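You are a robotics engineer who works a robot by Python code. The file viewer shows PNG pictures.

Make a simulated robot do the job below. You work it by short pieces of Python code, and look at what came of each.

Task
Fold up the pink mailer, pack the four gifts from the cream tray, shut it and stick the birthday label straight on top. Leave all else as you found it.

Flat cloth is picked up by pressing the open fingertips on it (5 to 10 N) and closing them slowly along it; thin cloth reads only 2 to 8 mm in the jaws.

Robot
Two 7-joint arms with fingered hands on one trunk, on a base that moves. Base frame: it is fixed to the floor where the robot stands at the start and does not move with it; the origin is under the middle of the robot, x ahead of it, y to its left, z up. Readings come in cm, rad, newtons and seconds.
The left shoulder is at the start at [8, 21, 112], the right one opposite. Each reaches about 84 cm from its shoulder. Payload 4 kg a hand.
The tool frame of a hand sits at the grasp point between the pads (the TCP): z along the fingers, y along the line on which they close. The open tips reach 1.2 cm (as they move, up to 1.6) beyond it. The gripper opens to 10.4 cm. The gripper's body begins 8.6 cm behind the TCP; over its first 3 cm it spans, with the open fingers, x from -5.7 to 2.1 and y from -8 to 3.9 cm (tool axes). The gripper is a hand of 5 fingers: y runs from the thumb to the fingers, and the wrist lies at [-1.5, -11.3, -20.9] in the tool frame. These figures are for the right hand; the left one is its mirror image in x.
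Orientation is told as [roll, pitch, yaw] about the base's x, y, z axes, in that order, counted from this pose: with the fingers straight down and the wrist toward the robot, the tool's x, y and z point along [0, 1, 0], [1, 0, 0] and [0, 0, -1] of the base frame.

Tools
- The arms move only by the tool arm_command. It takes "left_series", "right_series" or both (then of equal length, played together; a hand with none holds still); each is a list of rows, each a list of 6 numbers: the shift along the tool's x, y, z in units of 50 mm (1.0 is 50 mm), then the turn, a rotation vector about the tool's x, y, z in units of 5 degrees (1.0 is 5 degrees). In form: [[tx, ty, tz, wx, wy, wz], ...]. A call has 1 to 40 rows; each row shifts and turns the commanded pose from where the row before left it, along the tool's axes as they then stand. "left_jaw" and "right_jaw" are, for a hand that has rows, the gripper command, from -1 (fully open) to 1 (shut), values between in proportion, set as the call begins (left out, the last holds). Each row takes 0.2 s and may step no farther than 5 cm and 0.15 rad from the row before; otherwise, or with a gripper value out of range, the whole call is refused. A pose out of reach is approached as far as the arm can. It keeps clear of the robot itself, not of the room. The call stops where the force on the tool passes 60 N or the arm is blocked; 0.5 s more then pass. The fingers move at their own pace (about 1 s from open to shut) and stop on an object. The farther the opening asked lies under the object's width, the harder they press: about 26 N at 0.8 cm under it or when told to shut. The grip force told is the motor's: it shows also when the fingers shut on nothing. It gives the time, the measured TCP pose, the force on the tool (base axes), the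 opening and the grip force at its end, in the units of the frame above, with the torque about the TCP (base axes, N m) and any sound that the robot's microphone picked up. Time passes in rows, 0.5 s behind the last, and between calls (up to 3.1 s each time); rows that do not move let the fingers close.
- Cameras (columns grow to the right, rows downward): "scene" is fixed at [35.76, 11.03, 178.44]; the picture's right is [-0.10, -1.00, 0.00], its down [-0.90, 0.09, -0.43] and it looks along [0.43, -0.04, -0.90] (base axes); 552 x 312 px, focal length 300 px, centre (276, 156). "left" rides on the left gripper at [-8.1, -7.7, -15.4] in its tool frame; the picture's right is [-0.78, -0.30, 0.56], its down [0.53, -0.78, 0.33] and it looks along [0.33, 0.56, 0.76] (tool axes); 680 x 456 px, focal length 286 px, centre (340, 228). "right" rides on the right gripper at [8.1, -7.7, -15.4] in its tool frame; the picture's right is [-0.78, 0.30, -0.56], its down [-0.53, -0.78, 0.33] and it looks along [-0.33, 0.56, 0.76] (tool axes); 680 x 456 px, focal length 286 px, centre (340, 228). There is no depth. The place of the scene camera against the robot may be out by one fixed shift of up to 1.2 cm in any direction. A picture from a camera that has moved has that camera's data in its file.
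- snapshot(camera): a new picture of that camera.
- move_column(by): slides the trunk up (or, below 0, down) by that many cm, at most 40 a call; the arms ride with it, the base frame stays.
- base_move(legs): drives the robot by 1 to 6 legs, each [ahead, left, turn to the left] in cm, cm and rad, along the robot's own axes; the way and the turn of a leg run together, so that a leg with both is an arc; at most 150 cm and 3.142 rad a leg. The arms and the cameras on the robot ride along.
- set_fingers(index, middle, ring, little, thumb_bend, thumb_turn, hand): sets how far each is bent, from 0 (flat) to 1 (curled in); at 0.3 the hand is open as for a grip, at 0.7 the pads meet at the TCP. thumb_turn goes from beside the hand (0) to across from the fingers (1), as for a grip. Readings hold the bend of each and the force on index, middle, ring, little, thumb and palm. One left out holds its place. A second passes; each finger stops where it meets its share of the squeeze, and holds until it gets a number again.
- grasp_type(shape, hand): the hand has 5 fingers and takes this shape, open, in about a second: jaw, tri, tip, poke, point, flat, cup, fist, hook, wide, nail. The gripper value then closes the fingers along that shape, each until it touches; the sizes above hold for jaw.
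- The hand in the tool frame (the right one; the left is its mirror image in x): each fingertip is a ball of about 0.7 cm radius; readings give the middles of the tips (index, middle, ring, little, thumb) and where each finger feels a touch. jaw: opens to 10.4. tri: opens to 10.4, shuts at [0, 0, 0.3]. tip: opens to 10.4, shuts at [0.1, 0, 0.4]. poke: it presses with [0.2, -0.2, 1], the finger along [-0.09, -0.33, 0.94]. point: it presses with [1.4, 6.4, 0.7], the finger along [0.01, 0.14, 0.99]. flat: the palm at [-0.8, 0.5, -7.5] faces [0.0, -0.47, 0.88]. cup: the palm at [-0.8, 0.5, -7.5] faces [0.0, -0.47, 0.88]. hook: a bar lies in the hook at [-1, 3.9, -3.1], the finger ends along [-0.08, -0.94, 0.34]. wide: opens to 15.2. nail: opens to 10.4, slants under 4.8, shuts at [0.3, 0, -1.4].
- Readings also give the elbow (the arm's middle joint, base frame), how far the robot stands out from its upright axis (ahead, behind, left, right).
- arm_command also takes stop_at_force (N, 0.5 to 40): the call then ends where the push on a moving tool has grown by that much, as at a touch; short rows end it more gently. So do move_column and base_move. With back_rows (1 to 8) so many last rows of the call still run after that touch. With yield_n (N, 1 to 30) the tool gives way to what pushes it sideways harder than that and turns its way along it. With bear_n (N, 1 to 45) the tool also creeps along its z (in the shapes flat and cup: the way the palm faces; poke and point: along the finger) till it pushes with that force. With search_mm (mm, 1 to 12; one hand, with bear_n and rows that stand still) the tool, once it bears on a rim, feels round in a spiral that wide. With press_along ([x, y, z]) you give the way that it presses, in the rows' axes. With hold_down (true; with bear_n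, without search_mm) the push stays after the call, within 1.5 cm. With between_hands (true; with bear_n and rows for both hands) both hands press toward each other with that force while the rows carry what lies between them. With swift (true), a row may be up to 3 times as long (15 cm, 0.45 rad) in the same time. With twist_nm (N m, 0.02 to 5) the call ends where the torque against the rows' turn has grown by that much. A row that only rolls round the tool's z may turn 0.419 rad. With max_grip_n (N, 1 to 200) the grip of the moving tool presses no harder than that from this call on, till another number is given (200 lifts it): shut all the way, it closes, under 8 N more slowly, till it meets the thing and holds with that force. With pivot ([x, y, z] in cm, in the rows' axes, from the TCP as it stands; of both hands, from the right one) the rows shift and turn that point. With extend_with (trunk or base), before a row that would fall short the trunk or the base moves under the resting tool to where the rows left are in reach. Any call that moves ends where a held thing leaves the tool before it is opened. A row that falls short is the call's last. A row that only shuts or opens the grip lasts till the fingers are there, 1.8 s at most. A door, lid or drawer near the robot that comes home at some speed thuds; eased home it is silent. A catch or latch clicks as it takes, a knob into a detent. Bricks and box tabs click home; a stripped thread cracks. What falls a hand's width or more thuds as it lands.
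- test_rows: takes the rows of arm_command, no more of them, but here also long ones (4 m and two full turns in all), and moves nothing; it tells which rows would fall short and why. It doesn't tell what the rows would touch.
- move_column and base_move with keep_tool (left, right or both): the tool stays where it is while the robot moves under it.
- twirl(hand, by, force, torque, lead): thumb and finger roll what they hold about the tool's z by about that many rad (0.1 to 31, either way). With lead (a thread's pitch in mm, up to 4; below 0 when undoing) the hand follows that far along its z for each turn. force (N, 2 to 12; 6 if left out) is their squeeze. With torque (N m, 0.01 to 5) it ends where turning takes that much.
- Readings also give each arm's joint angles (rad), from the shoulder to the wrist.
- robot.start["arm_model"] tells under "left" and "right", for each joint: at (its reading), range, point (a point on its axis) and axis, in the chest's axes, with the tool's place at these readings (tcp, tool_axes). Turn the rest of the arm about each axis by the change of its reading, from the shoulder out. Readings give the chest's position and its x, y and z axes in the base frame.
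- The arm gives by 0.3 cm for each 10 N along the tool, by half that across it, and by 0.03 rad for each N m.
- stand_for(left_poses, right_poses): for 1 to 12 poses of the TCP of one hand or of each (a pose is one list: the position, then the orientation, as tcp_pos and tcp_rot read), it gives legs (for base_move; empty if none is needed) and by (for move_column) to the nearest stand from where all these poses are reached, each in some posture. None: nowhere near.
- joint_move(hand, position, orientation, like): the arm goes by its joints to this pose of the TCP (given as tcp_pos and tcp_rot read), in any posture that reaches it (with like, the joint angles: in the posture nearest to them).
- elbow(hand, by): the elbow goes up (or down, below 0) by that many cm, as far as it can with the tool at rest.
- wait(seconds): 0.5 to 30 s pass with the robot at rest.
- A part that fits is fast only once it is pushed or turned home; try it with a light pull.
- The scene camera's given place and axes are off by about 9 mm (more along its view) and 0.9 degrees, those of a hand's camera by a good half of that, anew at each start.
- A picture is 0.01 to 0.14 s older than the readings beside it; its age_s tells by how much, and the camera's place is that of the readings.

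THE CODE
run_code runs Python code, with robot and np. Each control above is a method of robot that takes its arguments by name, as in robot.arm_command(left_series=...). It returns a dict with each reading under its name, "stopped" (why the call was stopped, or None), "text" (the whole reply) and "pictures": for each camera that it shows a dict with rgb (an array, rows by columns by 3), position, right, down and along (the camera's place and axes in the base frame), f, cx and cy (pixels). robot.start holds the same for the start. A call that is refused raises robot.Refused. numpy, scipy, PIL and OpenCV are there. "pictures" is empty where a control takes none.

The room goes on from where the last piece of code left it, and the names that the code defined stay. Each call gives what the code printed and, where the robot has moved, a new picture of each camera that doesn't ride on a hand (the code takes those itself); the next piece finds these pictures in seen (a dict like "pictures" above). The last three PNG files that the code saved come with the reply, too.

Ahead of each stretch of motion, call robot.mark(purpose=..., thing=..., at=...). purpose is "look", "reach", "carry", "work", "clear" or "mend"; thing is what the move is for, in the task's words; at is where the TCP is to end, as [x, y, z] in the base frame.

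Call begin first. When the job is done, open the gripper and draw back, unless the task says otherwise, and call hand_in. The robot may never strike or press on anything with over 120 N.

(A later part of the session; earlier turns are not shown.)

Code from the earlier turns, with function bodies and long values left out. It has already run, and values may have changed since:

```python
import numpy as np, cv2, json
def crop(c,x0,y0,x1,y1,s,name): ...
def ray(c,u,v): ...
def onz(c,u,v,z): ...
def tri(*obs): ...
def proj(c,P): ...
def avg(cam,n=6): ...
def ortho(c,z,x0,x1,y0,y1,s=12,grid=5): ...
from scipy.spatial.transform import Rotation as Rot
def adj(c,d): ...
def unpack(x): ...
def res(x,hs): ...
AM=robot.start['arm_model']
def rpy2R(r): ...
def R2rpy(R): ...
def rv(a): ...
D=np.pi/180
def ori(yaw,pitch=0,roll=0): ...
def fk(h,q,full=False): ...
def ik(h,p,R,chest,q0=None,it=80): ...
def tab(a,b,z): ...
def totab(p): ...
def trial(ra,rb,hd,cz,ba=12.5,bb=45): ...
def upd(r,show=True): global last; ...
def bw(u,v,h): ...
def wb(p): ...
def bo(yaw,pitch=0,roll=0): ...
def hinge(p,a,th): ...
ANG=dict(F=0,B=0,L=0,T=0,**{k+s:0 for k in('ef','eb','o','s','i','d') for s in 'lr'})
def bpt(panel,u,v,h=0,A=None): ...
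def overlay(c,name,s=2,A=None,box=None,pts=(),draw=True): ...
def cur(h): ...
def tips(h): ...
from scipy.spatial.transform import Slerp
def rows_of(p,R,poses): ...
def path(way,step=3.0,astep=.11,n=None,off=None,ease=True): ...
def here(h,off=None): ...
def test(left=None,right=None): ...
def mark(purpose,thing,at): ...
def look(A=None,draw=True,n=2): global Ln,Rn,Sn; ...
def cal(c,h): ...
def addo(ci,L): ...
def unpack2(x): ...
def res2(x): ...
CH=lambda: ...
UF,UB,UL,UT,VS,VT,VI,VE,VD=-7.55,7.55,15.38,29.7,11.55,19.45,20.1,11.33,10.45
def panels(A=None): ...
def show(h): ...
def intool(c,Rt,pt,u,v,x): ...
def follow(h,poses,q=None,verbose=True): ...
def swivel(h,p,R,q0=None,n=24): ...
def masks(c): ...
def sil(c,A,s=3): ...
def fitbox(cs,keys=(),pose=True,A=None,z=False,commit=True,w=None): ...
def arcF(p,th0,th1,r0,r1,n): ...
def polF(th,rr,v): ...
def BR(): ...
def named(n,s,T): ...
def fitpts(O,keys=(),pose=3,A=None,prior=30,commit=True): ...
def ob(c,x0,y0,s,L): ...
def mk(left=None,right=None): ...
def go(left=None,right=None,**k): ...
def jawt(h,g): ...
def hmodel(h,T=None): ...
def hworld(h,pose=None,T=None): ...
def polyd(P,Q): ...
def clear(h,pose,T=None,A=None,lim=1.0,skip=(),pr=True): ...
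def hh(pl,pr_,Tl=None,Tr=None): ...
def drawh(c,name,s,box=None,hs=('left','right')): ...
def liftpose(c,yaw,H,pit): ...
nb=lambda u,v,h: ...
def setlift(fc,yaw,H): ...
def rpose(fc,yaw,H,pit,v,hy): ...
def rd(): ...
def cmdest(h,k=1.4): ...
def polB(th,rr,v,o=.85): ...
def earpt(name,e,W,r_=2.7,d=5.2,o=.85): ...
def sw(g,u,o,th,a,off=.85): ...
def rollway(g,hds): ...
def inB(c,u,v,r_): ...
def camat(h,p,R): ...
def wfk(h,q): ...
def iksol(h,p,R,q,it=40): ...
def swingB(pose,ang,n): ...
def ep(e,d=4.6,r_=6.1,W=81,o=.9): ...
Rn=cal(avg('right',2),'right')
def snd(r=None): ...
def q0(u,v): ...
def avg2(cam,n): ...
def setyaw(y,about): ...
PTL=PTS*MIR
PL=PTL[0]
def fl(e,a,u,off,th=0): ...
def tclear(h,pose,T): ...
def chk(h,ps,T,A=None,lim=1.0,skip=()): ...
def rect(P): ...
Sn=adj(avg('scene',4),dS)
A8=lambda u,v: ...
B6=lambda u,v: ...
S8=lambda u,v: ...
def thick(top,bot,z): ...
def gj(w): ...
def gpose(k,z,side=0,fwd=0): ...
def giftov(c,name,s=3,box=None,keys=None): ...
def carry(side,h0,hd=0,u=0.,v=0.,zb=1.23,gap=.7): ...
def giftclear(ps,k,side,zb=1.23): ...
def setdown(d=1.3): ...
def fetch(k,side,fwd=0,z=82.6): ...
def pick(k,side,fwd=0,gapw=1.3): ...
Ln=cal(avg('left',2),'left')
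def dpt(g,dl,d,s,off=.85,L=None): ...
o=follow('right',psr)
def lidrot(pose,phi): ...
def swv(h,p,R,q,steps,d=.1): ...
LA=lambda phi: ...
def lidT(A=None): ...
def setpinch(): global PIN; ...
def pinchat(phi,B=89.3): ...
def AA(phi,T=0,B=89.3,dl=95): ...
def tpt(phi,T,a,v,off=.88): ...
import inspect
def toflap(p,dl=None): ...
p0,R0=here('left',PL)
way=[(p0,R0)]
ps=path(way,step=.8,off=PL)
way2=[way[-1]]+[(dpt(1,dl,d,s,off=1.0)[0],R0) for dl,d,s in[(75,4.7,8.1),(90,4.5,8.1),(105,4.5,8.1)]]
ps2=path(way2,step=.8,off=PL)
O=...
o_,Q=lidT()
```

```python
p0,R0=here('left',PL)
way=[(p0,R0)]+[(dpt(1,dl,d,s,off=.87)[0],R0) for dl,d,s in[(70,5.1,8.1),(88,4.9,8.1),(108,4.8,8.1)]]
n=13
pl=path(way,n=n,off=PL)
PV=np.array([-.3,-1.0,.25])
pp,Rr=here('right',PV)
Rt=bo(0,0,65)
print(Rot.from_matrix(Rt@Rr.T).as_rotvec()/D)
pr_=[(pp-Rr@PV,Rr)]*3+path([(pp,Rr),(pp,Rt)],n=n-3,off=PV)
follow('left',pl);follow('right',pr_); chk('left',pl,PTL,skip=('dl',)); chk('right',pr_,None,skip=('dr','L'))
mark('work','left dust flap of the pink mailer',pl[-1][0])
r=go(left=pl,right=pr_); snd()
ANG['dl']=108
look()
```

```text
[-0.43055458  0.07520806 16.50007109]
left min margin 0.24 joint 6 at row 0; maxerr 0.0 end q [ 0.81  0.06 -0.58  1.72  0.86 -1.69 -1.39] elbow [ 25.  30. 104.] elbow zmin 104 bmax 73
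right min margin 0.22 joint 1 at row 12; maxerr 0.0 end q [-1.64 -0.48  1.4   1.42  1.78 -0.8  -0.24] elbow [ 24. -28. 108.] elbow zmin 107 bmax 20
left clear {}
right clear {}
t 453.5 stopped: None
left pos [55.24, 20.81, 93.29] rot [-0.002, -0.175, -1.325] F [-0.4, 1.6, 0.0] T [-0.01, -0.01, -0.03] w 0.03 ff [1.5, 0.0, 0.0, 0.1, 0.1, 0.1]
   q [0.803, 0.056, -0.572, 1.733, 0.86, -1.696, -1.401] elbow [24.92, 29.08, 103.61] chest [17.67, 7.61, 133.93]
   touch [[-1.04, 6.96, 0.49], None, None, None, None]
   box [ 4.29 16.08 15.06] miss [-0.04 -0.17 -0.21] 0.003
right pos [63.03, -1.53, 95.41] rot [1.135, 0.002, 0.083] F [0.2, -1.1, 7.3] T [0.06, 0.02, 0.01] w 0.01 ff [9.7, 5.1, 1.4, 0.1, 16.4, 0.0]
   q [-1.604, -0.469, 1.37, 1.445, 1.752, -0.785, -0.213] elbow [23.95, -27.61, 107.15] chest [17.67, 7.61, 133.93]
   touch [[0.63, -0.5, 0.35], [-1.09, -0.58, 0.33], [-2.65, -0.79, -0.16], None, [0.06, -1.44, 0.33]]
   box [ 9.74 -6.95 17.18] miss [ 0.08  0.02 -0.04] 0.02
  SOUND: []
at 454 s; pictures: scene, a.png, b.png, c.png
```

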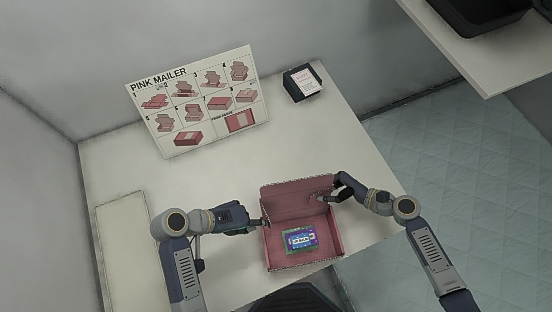

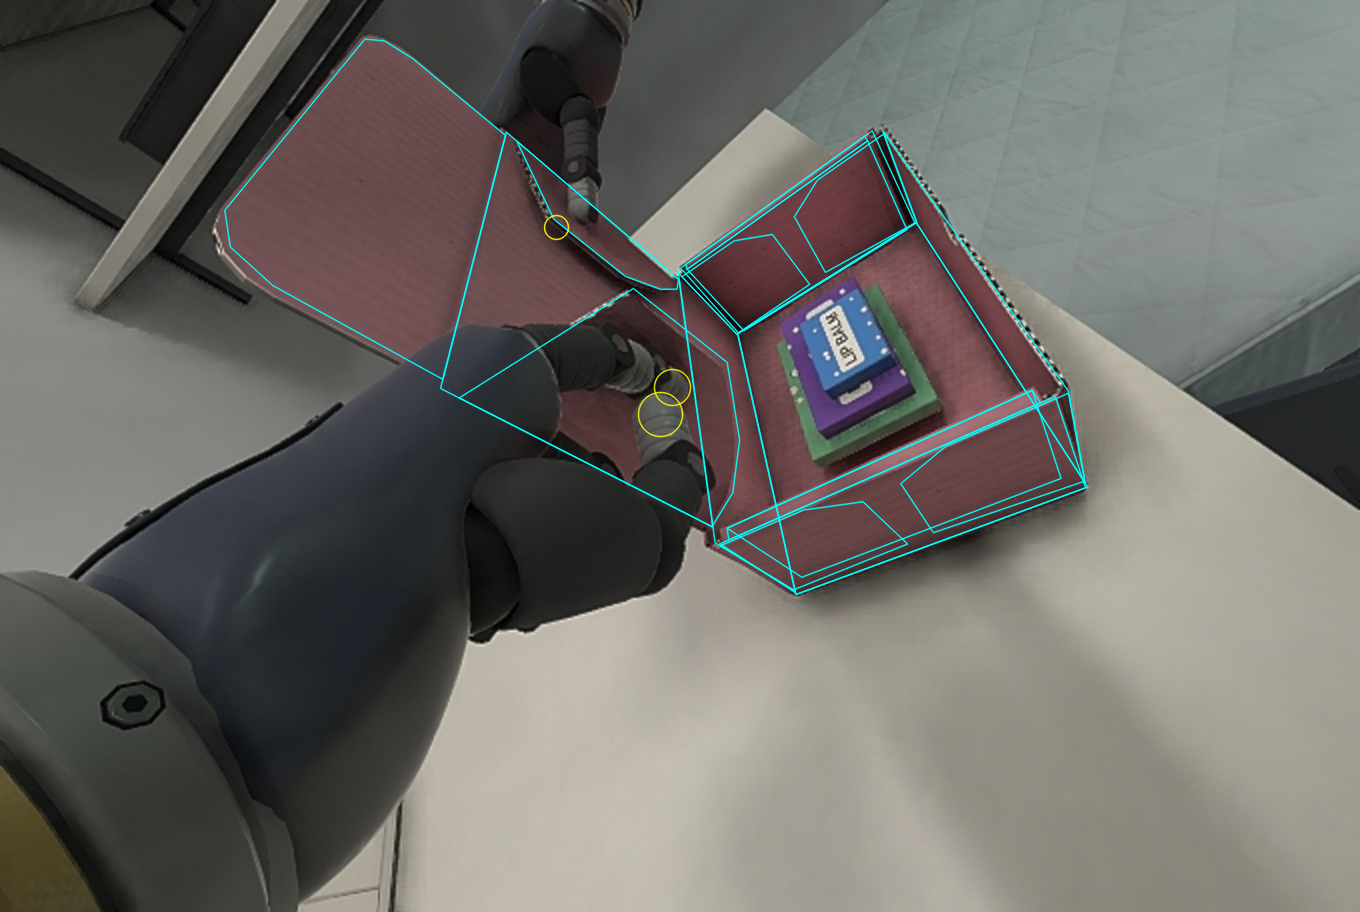

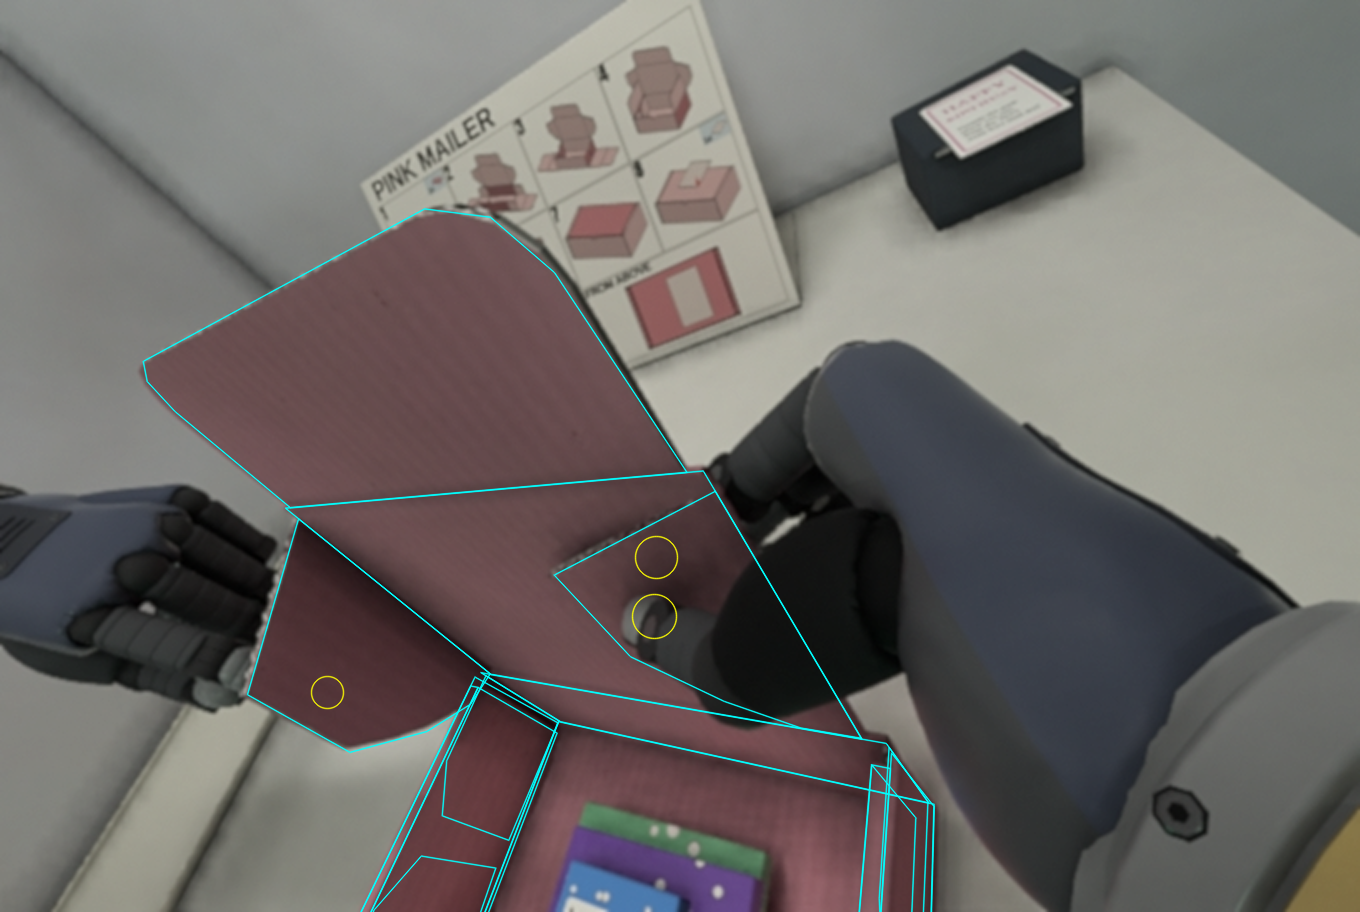

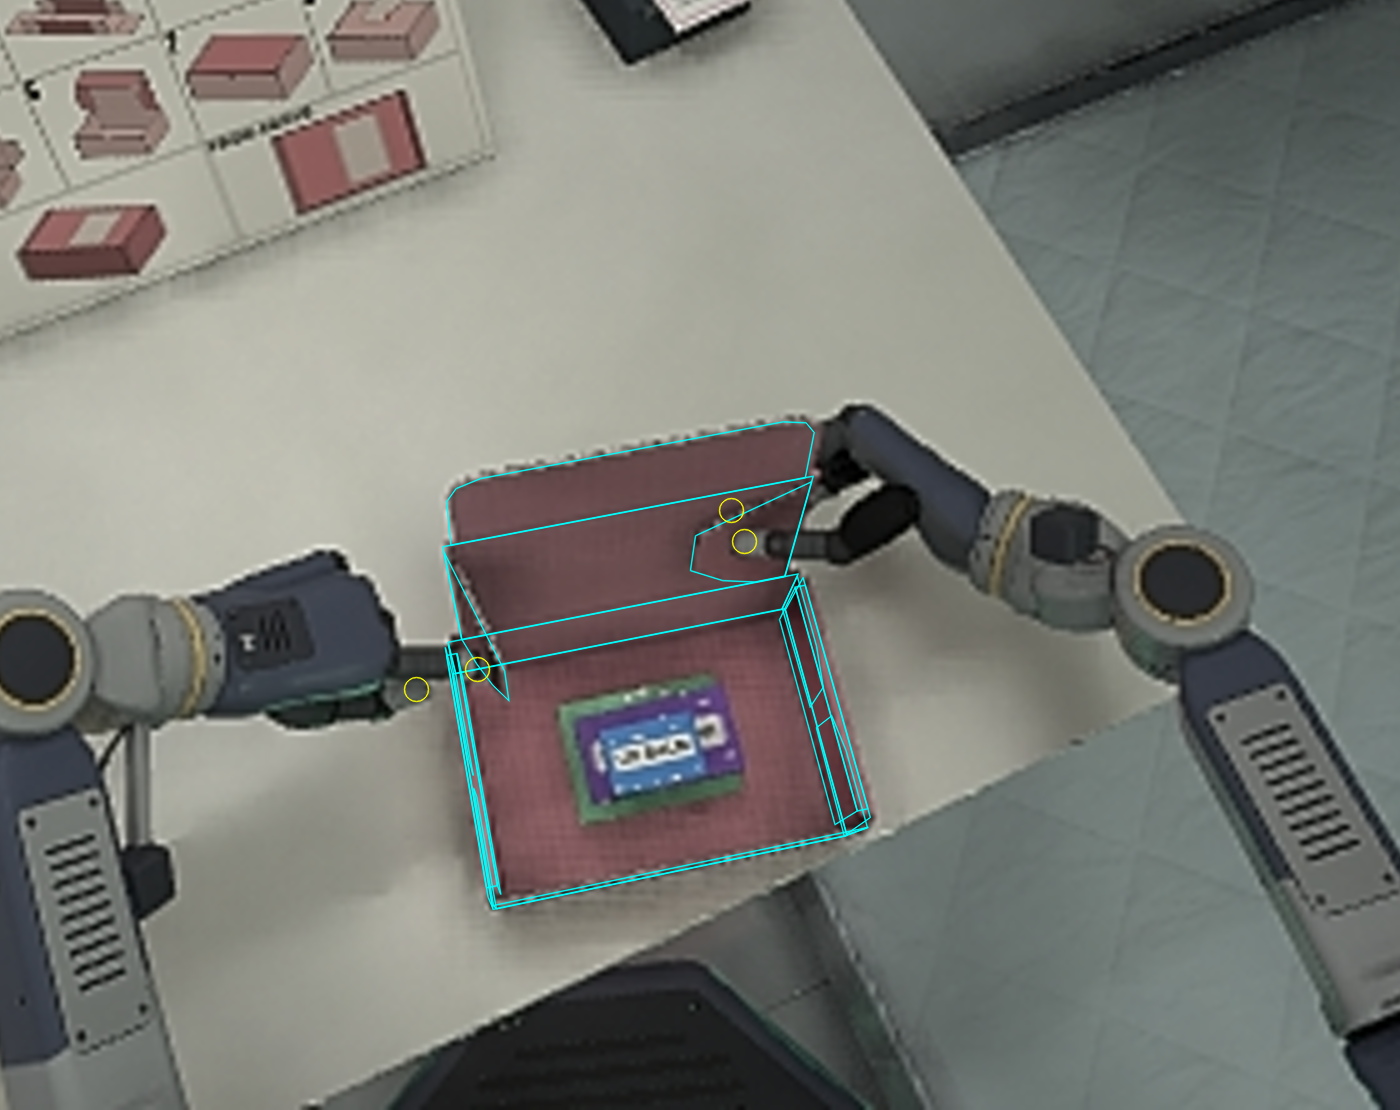

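```python
LAB4=Rn
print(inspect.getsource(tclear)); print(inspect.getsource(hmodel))
o_,Q=lidT(); pp,Rr=here('right',PV); PINP=Q.T@(pp-o_); print(PINP-[UL,0,0], ANG['B'],ANG['L'])
RH0=Rr.copy()
def AA(phi,T=0,B=88,dl=95): return dict(B=B,L=phi+90-B,T=T,dl=dl)
def rpose(phi,lag=None,B=88,ds=0.):
    if lag is None: lag=np.interp(phi,[-7,10,66],[-7,0,0])
    o_,Q=lidT(AA(phi,B=B)); R=rv(BR()@np.array([0,-(phi-lag)*D,0]))@RH0
    return o_+Q@(PINP+[ds,0,0])-R@PV,R
phis=np.linspace(-7,68,16)
ps=[rpose(f) for f in phis]
print(wb(ps[0][0]),wb(cur('right')[0]))
o=follow('right',ps)
for f,x,p in zip(phis,o,ps):
    print(round(f),round(x[0],2),x[1],x[3].round(2),x[2].round(0),clear('right',p,None,AA(f),lim=1.5,skip=('L','dr'),pr=False),tclear('right',p,None))
test(right=ps)
```

```text
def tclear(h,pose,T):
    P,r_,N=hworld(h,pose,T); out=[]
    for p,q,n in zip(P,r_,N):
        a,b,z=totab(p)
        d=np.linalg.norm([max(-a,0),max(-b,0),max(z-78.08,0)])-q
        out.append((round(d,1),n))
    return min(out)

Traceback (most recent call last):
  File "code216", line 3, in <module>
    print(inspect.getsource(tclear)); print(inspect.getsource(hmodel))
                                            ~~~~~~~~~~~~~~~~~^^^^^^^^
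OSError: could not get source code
at 454 s; pictures: none, as the robot has not moved
```

```python
o_,Q=lidT(); pp,Rr=here('right',PV); PINP=Q.T@(pp-o_); print(PINP-[UL,0,0], ANG['B'],ANG['L'])
RH0=Rr.copy()
def AA(phi,T=0,B=88,dl=95): return dict(B=B,L=phi+90-B,T=T,dl=dl)
def rpose(phi,lag=None,B=88,ds=0.):
    if lag is None: lag=np.interp(phi,[-7,10,66],[-7,0,0])
    o_,Q=lidT(AA(phi,B=B)); R=rv(BR()@np.array([0,-(phi-lag)*D,0]))@RH0
    return o_+Q@(PINP+[ds,0,0])-R@PV,R
phis=np.linspace(-7,68,16)
ps=[rpose(f) for f in phis]
print(wb(ps[0][0]),wb(cur('right')[0]))
o=follow('right',ps)
for f,x,p in zip(phis,o,ps):
    print(round(f),round(x[0],2),x[1],x[3].round(2),x[2].round(0),clear('right',p,None,AA(f),lim=1.5,skip=('L','dr'),pr=False),tclear('right',p,None))
test(right=ps)
print(AM['right']['range'])
```

```text
[ 9.02975412 -6.82641634  0.08215772] 88.39140194725674 -5.096061736333631
[ 9.84072275 -6.94638962 17.17318299] [ 9.74099736 -6.94638962 17.18      ]
right min margin 0.01 joint 6 at row 15; maxerr 0.0 end q [-0.55  0.14  1.4   0.65  1.56 -2.   -1.97] elbow [ 28. -10. 104.] elbow zmin 104 bmax 34
-7 0.24 1 [-1.63 -0.47  1.39  1.43  1.76 -0.79 -0.22] [ 24. -27. 107.] [] (np.float64(13.3), 'ltip')
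-2 0.34 1 [-1.53 -0.44  1.33  1.44  1.77 -0.81 -0.31] [ 23. -26. 107.] [] (np.float64(13.4), 'ltip')
3 0.45 1 [-1.42 -0.41  1.27  1.45  1.8  -0.83 -0.4 ] [ 22. -25. 107.] [] (np.float64(13.4), 'ltip')
8 0.55 1 [-1.32 -0.39  1.19  1.46  1.84 -0.84 -0.5 ] [ 21. -25. 107.] [] (np.float64(13.4), 'ltip')
13 0.66 1 [-1.2  -0.38  1.11  1.45  1.9  -0.87 -0.64] [ 19. -24. 106.] [] (np.float64(13.4), 'ltip')
18 0.77 1 [-1.1  -0.36  1.03  1.43  1.98 -0.91 -0.81] [ 19. -23. 106.] [] (np.float64(13.3), 'ltip')
23 0.8 2 [-1.01 -0.35  0.96  1.4   2.05 -0.95 -0.97] [ 18. -22. 106.] [] (np.float64(13.2), 'ltip')
28 0.74 5 [-0.94 -0.34  0.91  1.36  2.13 -1.01 -1.12] [ 17. -22. 106.] [] (np.float64(13.1), 'ltip')
33 0.68 5 [-0.88 -0.33  0.87  1.31  2.19 -1.08 -1.26] [ 17. -21. 106.] [] (np.float64(12.2), 'wrist')
38 0.63 5 [-0.85 -0.31  0.85  1.25  2.23 -1.16 -1.39] [ 17. -20. 106.] [] (np.float64(10.9), 'wrist')
43 0.6 5 [-0.82 -0.29  0.85  1.18  2.27 -1.25 -1.51] [ 18. -20. 106.] [] (np.float64(9.5), 'wrist')
48 0.58 5 [-0.82 -0.26  0.88  1.1   2.28 -1.35 -1.62] [ 18. -19. 105.] [] (np.float64(8.2), 'wrist')
53 0.55 6 [-0.83 -0.21  0.93  1.01  2.27 -1.46 -1.72] [ 19. -18. 105.] [] (np.float64(6.8), 'wrist')
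58 0.42 6 [-0.85 -0.15  1.04  0.91  2.21 -1.59 -1.81] [ 20. -16. 104.] [] (np.float64(5.5), 'wrist')
63 0.25 6 [-0.9  -0.04  1.29  0.79  2.02 -1.76 -1.88] [ 23. -14. 104.] [('or', 'thumb', np.float64(1.2)), ('sr', 'thumb', np.float64(1.1)), ('ir', 'thumb', np.float64(1.1)), ('table', 'wrist', np.float64(1.3))] (np.float64(4.2), 'wrist')
68 0.01 6 [-0.55  0.14  1.4   0.65  1.56 -2.   -1.97] [ 28. -10. 104.] [('efr', 'thumb', np.float64(0.6)), ('or', 'thumb', np.float64(0.2)), ('sr', 'thumb', np.float64(0.1)), ('ir', 'thumb', np.float64(0.1)), ('table', 'wrist', np.float64(-0.5))] (np.float64(2.9), 'wrist')
every row is in reach
right fingertips at the last pose, as now bent (base frame): [[52.3, -2.2, 90.3], [53.8, -2.8, 89.6], [55.0, -3.7, 89.1], [56.2, -5.2, 89.1], [52.0, -2.5, 88.5]]
[[-1.8675, 1.8675], [-1.15192, 2.16421], [-2.56563, 2.56563], [0.03491, 2.56563], [-2.86234, 2.86234], [-2.00713, 2.00713], [-3.00197, 3.00197]]
at 454 s; pictures: scene
```

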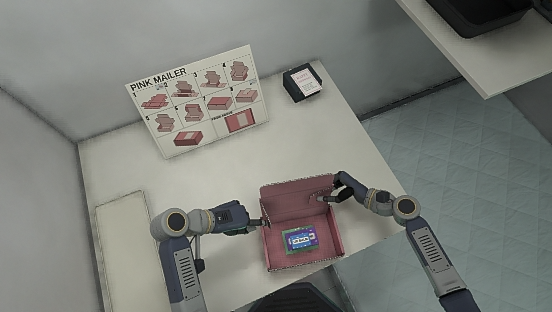

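```python
def rpose(phi,lag=None,B=88.4,ds=0.):
    if lag is None: lag=np.interp(phi,[-7,10,48,66],[-7,0,1,6])
    o_,Q=lidT(AA(phi,B=B)); R=rv(BR()@np.array([0,-(phi-lag)*D,0]))@RH0
    return o_+Q@(PINP+[ds,0,0])-R@PV,R
def ease(n): t=np.arange(1,n+1)/n; return .5*t+.5*(3*t**2-2*t**3)
def slerp(Ra,Rb,t): return Slerp([0,1],Rot.from_matrix([Ra,Rb]))(float(np.clip(t,0,1))).as_matrix()
phi0=ANG['B']+ANG['L']-90
print(toflap(tips('left')[0]))
n=14; ph=phi0+(37-phi0)*ease(n)
Ra=cur('left')[1]; Rb=bo(-78,-20)
pr1=[rpose(f,ds=.1*min(1,(f-phi0)/10)) for f in ph]
pl1=[];A1=[]
for f,t in zip(ph,ease(n)):
    A=AA(f,B=88.4,dl=108-6*t); R=slerp(Ra,Rb,t); pl1.append((bpt('dl',UL+8.1+.6*t,VD+4.8-.3*t,-.87,A)-R@PL,R)); A1.append(A)
o1=follow('left',pl1); chk('left',pl1,PTL,A1,skip=('dl',),lim=2); print(wb(pl1[-1][0]+pl1[-1][1]@PL), clear('left',pl1[-1],PTL,A1[-1],lim=1.5,pr=False))
orr=follow('right',pr1)
# tuck
for vv in(-2.5,):
  for (f,T,hd,pt) in[(48,0,-72,-22),(48,25,-66,-22),(48,50,-58,-22),(48,80,-50,-22),(48,108,-44,-22),(56,108,-44,-22),(61,108,-44,-22),(66,104,-44,-22)]:
    R=bo(hd,pt);A=AA(f,T,B=88.4); pose=(bpt('T',UT+4.5,vv,-.88,A)-R@PL,R)
    o=follow('left',[pose]*3,q=o1[-1][3],verbose=False)[-1]
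    print(f,T,wb(pose[0]+R@PL).round(1),round(o[0],2),o[1],o[3].round(2),clear('left',pose,PTL,A,lim=1.5,pr=False),hh(pose,rpose(f),PTL,None))
```

```text
[ 7.8   4.9  -0.87]
left min margin 0.30 joint 6 at row 7; maxerr 0.0 end q [ 0.94 -0.21 -0.4   1.65  0.89 -1.7  -1.78] elbow [ 20.  23. 105.] elbow zmin 104 bmax 72
left clear {}
[-1.12694933 10.3653858  12.01723028] [('dl', 'itip', np.float64(0.2))]
right min margin 0.29 joint 1 at row 0; maxerr 0.0 end q [-0.85 -0.33  0.85  1.27  2.23 -1.13 -1.35] elbow [ 17. -21. 106.] elbow zmin 106 bmax 27
48 0 [-5.6 -2.5 21.1] 0.48 4 [ 0.82 -0.64 -0.62  2.09  0.68 -1.45 -1.53] [('T', 'thumb', np.float64(-1.0))] (np.float64(8.4), 'itip', 'itip')
48 25 [-6.9 -2.5 19.6] 0.32 2 [ 0.85 -0.84 -0.52  2.1   0.67 -1.35 -1.69] [('T', 'thumb', np.float64(0.0))] (np.float64(8.5), 'itip', 'itip')
48 50 [-7.5 -2.5 17.7] 0.15 2 [ 0.88 -1.01 -0.43  2.07  0.73 -1.2  -1.86] [('T', 'itip', np.float64(0.2))] (np.float64(7.8), 'itip', 'thumb')
48 80 [-7.  -2.5 15.3] 0.07 2 [ 0.91 -1.09 -0.38  1.99  0.83 -1.03 -1.99] [('T', 'itip', np.float64(0.2))] (np.float64(6.7), 'itip', 'thumb')
48 108 [-5.5 -2.5 13.7] 0.06 2 [ 0.91 -1.09 -0.39  1.91  0.91 -0.9  -2.03] [('T', 'itip', np.float64(0.2))] (np.float64(5.4), 'itip', 'thumb')
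56 108 [-6.2 -2.5 11.8] 0.08 2 [ 0.92 -1.07 -0.36  1.84  0.97 -0.9  -2.1 ] [('T', 'itip', np.float64(0.2))] (np.float64(5.4), 'itip', 'thumb')
61 108 [-6.5 -2.5 10.5] 0.1 2 [ 0.93 -1.05 -0.34  1.8   1.   -0.9  -2.14] [('L', 'lf', np.float64(1.4)), ('T', 'itip', np.float64(0.2))] (np.float64(5.4), 'itip', 'thumb')
66 104 [-7.  -2.5  9.4] 0.12 2 [ 0.93 -1.04 -0.32  1.75  1.03 -0.91 -2.19] [('F', 'itip', np.float64(1.4)), ('L', 'lf', np.float64(1.4)), ('T', 'itip', np.float64(0.2))] (np.float64(5.6), 'itip', 'thumb')
at 454 s; pictures: none, as the robot has not moved
```

```python
def lclear(pose,A,skipn=('itip',)):
    P,r_,N=hworld('left',pose,PTL);B=np.array([wb(p) for p in P]);best=(9,'','')
    tipd=np.linalg.norm(P-(pose[0]+pose[1]@PL),axis=1)
    for k,Q in panels(A)[0].items():
        if k not in('T','L','F','dl','ol','sl','or'): continue
        d=polyd(B,Q)-r_
        d=np.where(tipd<2.2,9,d)
        i=d.argmin()
        if d[i]<best[0]: best=(round(float(d[i]),1),k,N[i])
    return best
for (f,T) in[(48,0),(48,50),(48,108),(66,104)]:
    res=[]
    for hd in(-100,-90,-75,-60):
        for pt in(0,-12,-24):
            for ro in(-15,0,15,30):
                R=bo(hd,pt,ro);A=AA(f,T,B=88.4); pose=(bpt('T',UT+4.6,-2,-.88,A)-R@PL,R)
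                o=follow('left',[pose]*3,q=o1[-1][3],verbose=False)[-1]
                c=lclear(pose,A); res.append((min(c[0],1.0)+2*min(o[0],.4),hd,pt,ro,c,round(o[0],2),o[1]))
    res.sort(reverse=True); print(f,T)
    for x in res[:9]: print('   ',x[1:])
```

```text
48 0
    (-100, -12, 15, (1.2, 'T', 'ttip'), np.float64(0.41), 6)
    (-90, 0, 15, (1.3, 'T', 'ttip'), np.float64(0.38), 4)
    (-100, 0, 15, (1.7, 'T', 'ttip'), np.float64(0.38), 6)
    (-75, 0, 0, (1.3, 'T', 'thumb'), np.float64(0.36), 6)
    (-90, -12, 0, (1.3, 'T', 'thumb'), np.float64(0.36), 6)
    (-60, 0, -15, (1.0, 'T', 'thumb'), np.float64(0.35), 6)
    (-100, -24, 0, (1.1, 'T', 'thumb'), np.float64(0.34), 6)
    (-100, 0, 30, (1.0, 'T', 'ttip'), np.float64(0.34), 4)
    (-100, -12, 0, (1.8, 'T', 'ttip'), np.float64(0.34), 6)
48 50
    (-60, 0, -15, (2.6, 'T', 'if'), np.float64(0.45), 4)
    (-60, -12, -15, (2.1, 'T', 'thumb'), np.float64(0.47), 2)
    (-75, 0, 0, (2.8, 'T', 'if'), np.float64(0.43), 4)
    (-75, -12, 0, (2.1, 'T', 'thumb'), np.float64(0.47), 4)
    (-90, 0, 15, (2.7, 'T', 'ttip'), np.float64(0.42), 4)
    (-90, -12, 15, (1.9, 'T', 'thumb'), np.float64(0.48), 4)
    (-100, 0, 15, (2.6, 'T', 'ttip'), np.float64(0.44), 6)
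    (-100, -12, 30, (1.5, 'T', 'thumb'), np.float64(0.47), 2)
    (-100, -12, 15, (1.8, 'T', 'thumb'), np.float64(0.46), 6)
48 108
    (-90, 0, 15, (1.0, 'T', 'rf'), np.float64(0.57), 4)
    (-100, 0, 30, (1.5, 'L', 'mf'), np.float64(0.55), 2)
    (-90, -12, 30, (1.1, 'L', 'rf'), np.float64(0.38), 2)
    (-90, 0, 30, (2.0, 'T', 'rf'), np.float64(0.35), 2)
    (-75, 0, 15, (1.4, 'L', 'rf'), np.float64(0.35), 2)
    (-60, 0, 0, (0.9, 'T', 'rf'), np.float64(0.36), 2)
    (-75, -12, 15, (0.9, 'L', 'rf'), np.float64(0.34), 2)
    (-75, -24, 30, (2.1, 'T', 'lf'), np.float64(0.2), 2)
    (-100, 0, 15, (0.5, 'T', 'mf'), np.float64(0.55), 6)
66 104
    (-90, 0, 30, (1.0, 'L', 'rf'), np.float64(0.31), 2)
    (-75, -24, 30, (0.9, 'L', 'lf'), np.float64(0.25), 2)
    (-75, -12, 30, (1.4, 'T', 'rf'), np.float64(0.17), 2)
    (-60, -12, 30, (2.0, 'T', 'if'), np.float64(0.14), 2)
    (-60, -24, 15, (0.9, 'T', 'lf'), np.float64(0.18), 2)
    (-60, -12, 15, (1.0, 'L', 'lf'), np.float64(0.11), 2)
    (-75, 0, 30, (1.7, 'L', 'rf'), np.float64(0.11), 2)
    (-100, 0, 30, (0.4, 'L', 'mf'), np.float64(0.47), 2)
    (-60, 0, 15, (1.3, 'T', 'if'), np.float64(0.06), 2)
at 454 s; pictures: none, as the robot has not moved
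```

```python
Rb=bo(-88,-13,4)
pl1=[];A1=[]
for f,t in zip(ph,ease(n)):
    A=AA(f,B=88.4,dl=108-5*t); R=slerp(Ra,Rb,t); pl1.append((bpt('dl',UL+7.8+.5*t,VD+4.9-.3*t,-.87,A)-R@PL,R)); A1.append(A)
o1=follow('left',pl1); chk('left',pl1,PTL,A1,skip=('dl',),lim=2); print(clear('left',pl1[-1],PTL,A1[-1],lim=1.5,pr=False))
print(robot.test_rows(**mk(pl1,pr1))['text'][:200])
mark('work','lid of the pink mailer',pr1[-1][0])
r=go(left=pl1,right=pr1,stop_at_force=12); snd()
ANG.update(A1[-1])
look()
```

```text
left min margin 0.29 joint 6 at row 8; maxerr 0.0 end q [ 0.87 -0.12 -0.48  1.68  0.81 -1.71 -1.78] elbow [ 21.  25. 104.] elbow zmin 104 bmax 72
left clear {}
[('dl', 'itip', np.float64(0.2))]
every row is in reach
left fingertips at the last pose, as now bent (base frame): [[50.5, 14.7, 90.0], [51.4, 23.0, 94.0], [52.8, 23.7, 94.6], [53.9, 23.9, 95.1], [49.4, 18.3, 91.8]]
right fingertips 
t 457.9 stopped: None
left pos [51.13, 20.95, 88.43] rot [0.072, -0.227, -1.432] F [-0.1, 1.9, 0.3] T [-0.03, -0.03, 0.01] w 9.59 ff [1.3, 0.0, 0.0, 0.1, 0.0, 0.0]
   q [0.86, -0.122, -0.469, 1.686, 0.812, -1.714, -1.773] elbow [21.44, 24.98, 104.15] chest [17.54, 7.58, 133.85]
   touch [[-0.96, 6.9, 0.48], None, None, None, None]
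   box [ 0.22 16.64 10.2 ] miss [ 0.03  0.07 -0.04] 0.003
right pos [55.92, -2.09, 94.4] rot [1.151, -0.638, 0.083] F [-1.1, -0.9, 9.6] T [-0.02, 0.0, 0.02] w 0.01 ff [10.4, 7.1, 3.8, 0.1, 17.6, 0.0]
   q [-0.853, -0.332, 0.846, 1.286, 2.232, -1.136, -1.347] elbow [16.87, -21.05, 105.78] chest [17.54, 7.58, 133.85]
   touch [[0.5, -0.23, 0.43], [-0.93, -0.42, 0.49], [-2.76, -0.54, 0.06], None, [0.08, -1.08, 0.34]]
   box [ 2.61 -6.77 16.17] miss [-0.2   0.15  0.21] 0.009
  SOUND: []
at 458 s; pictures: scene, a.png, b.png, c.png
```

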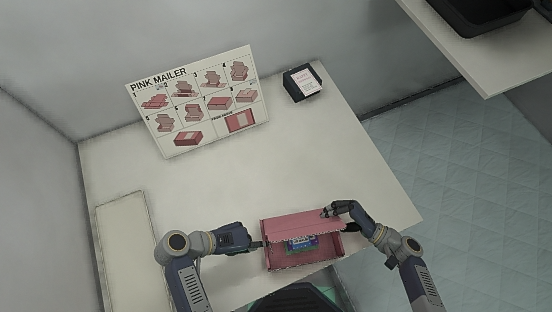

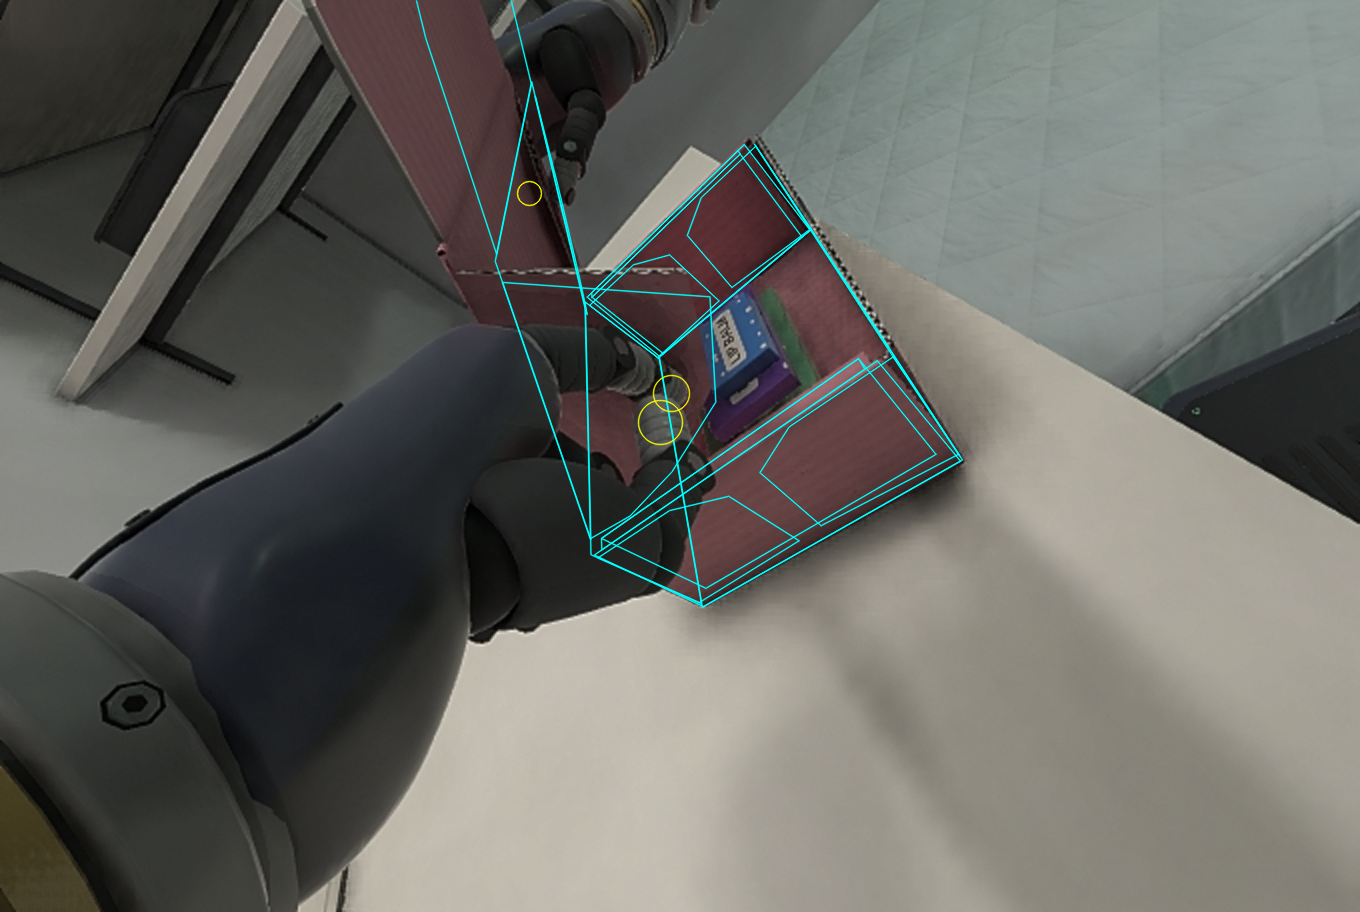

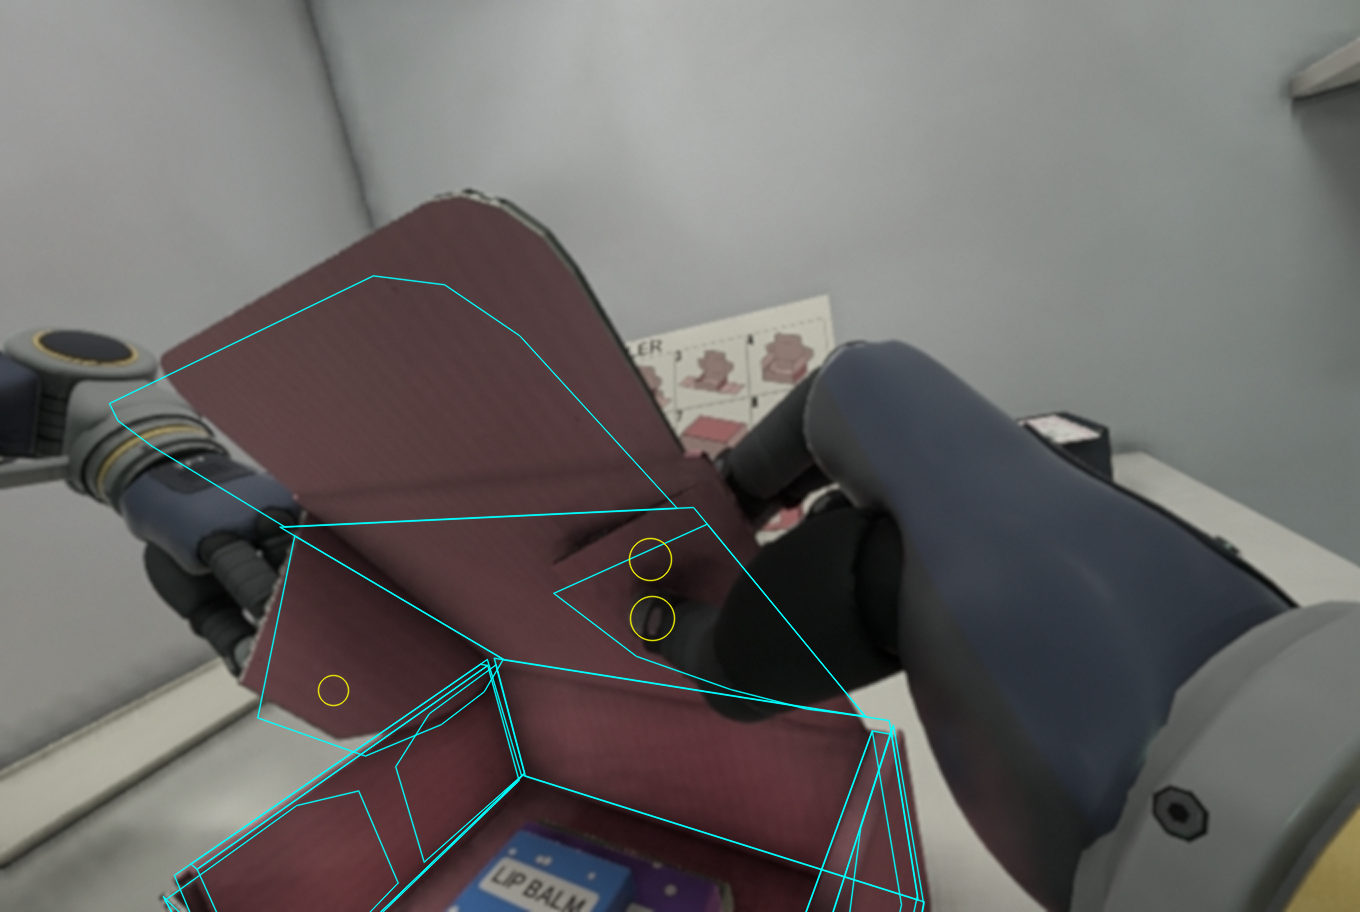

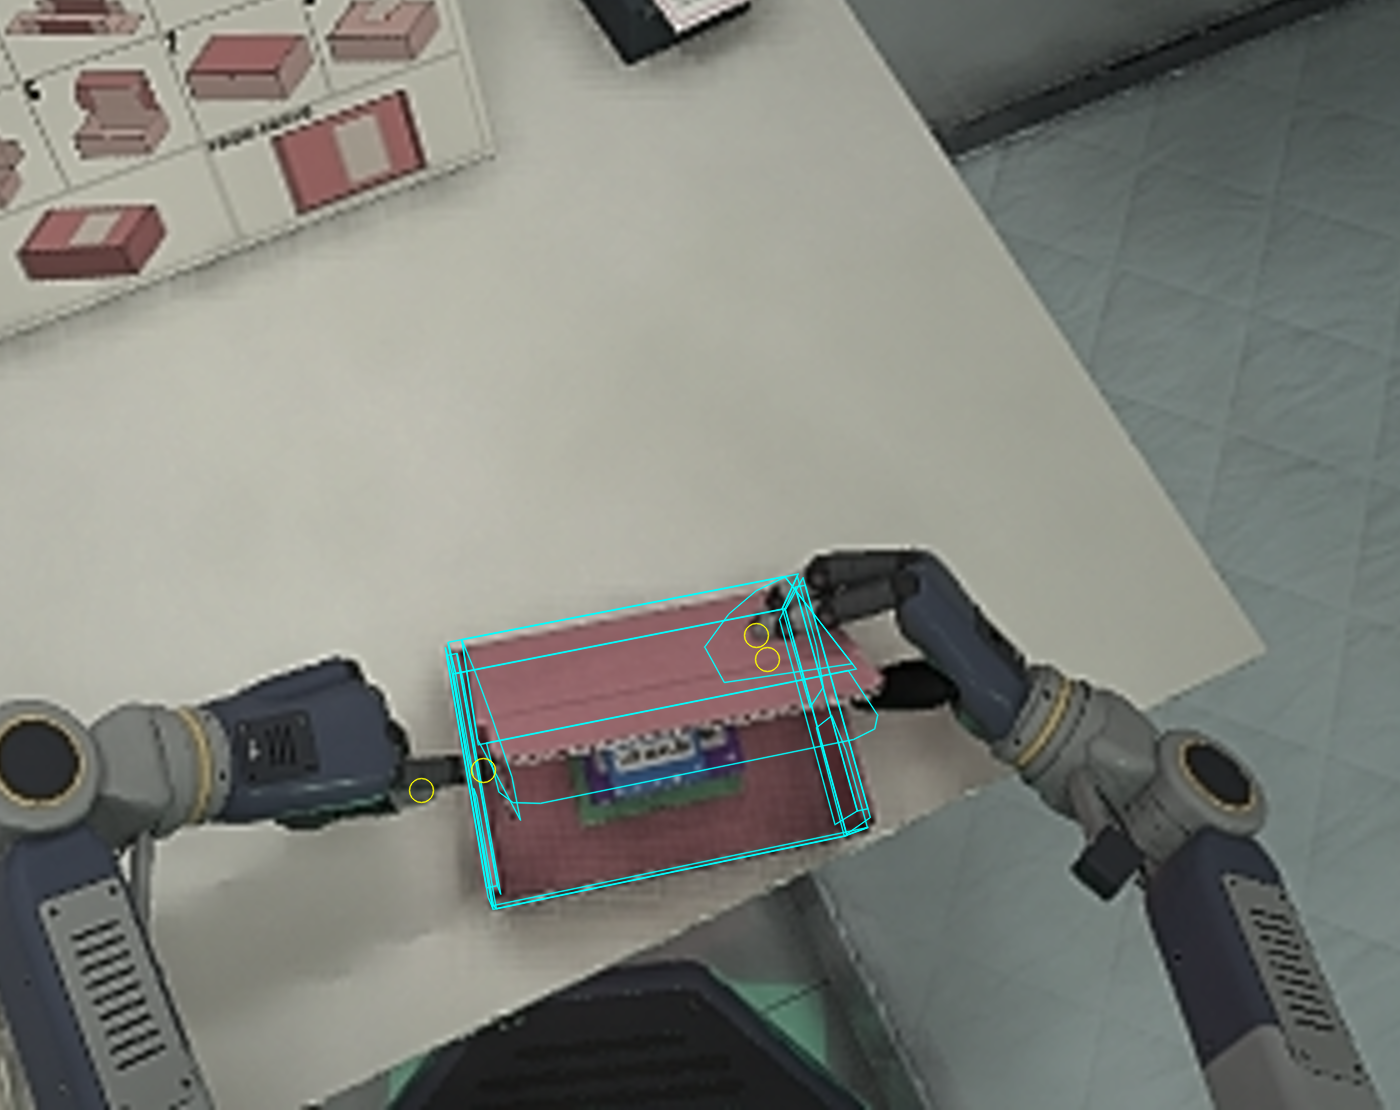

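```python
crop(Rn,70,220,330,456,4,'a.png'); crop(Rn,330,200,520,456,4,'b.png'); crop(Ln,190,40,500,320,4,'c.png')
```

```text
at 458 s; pictures: a.png, b.png, c.png
```

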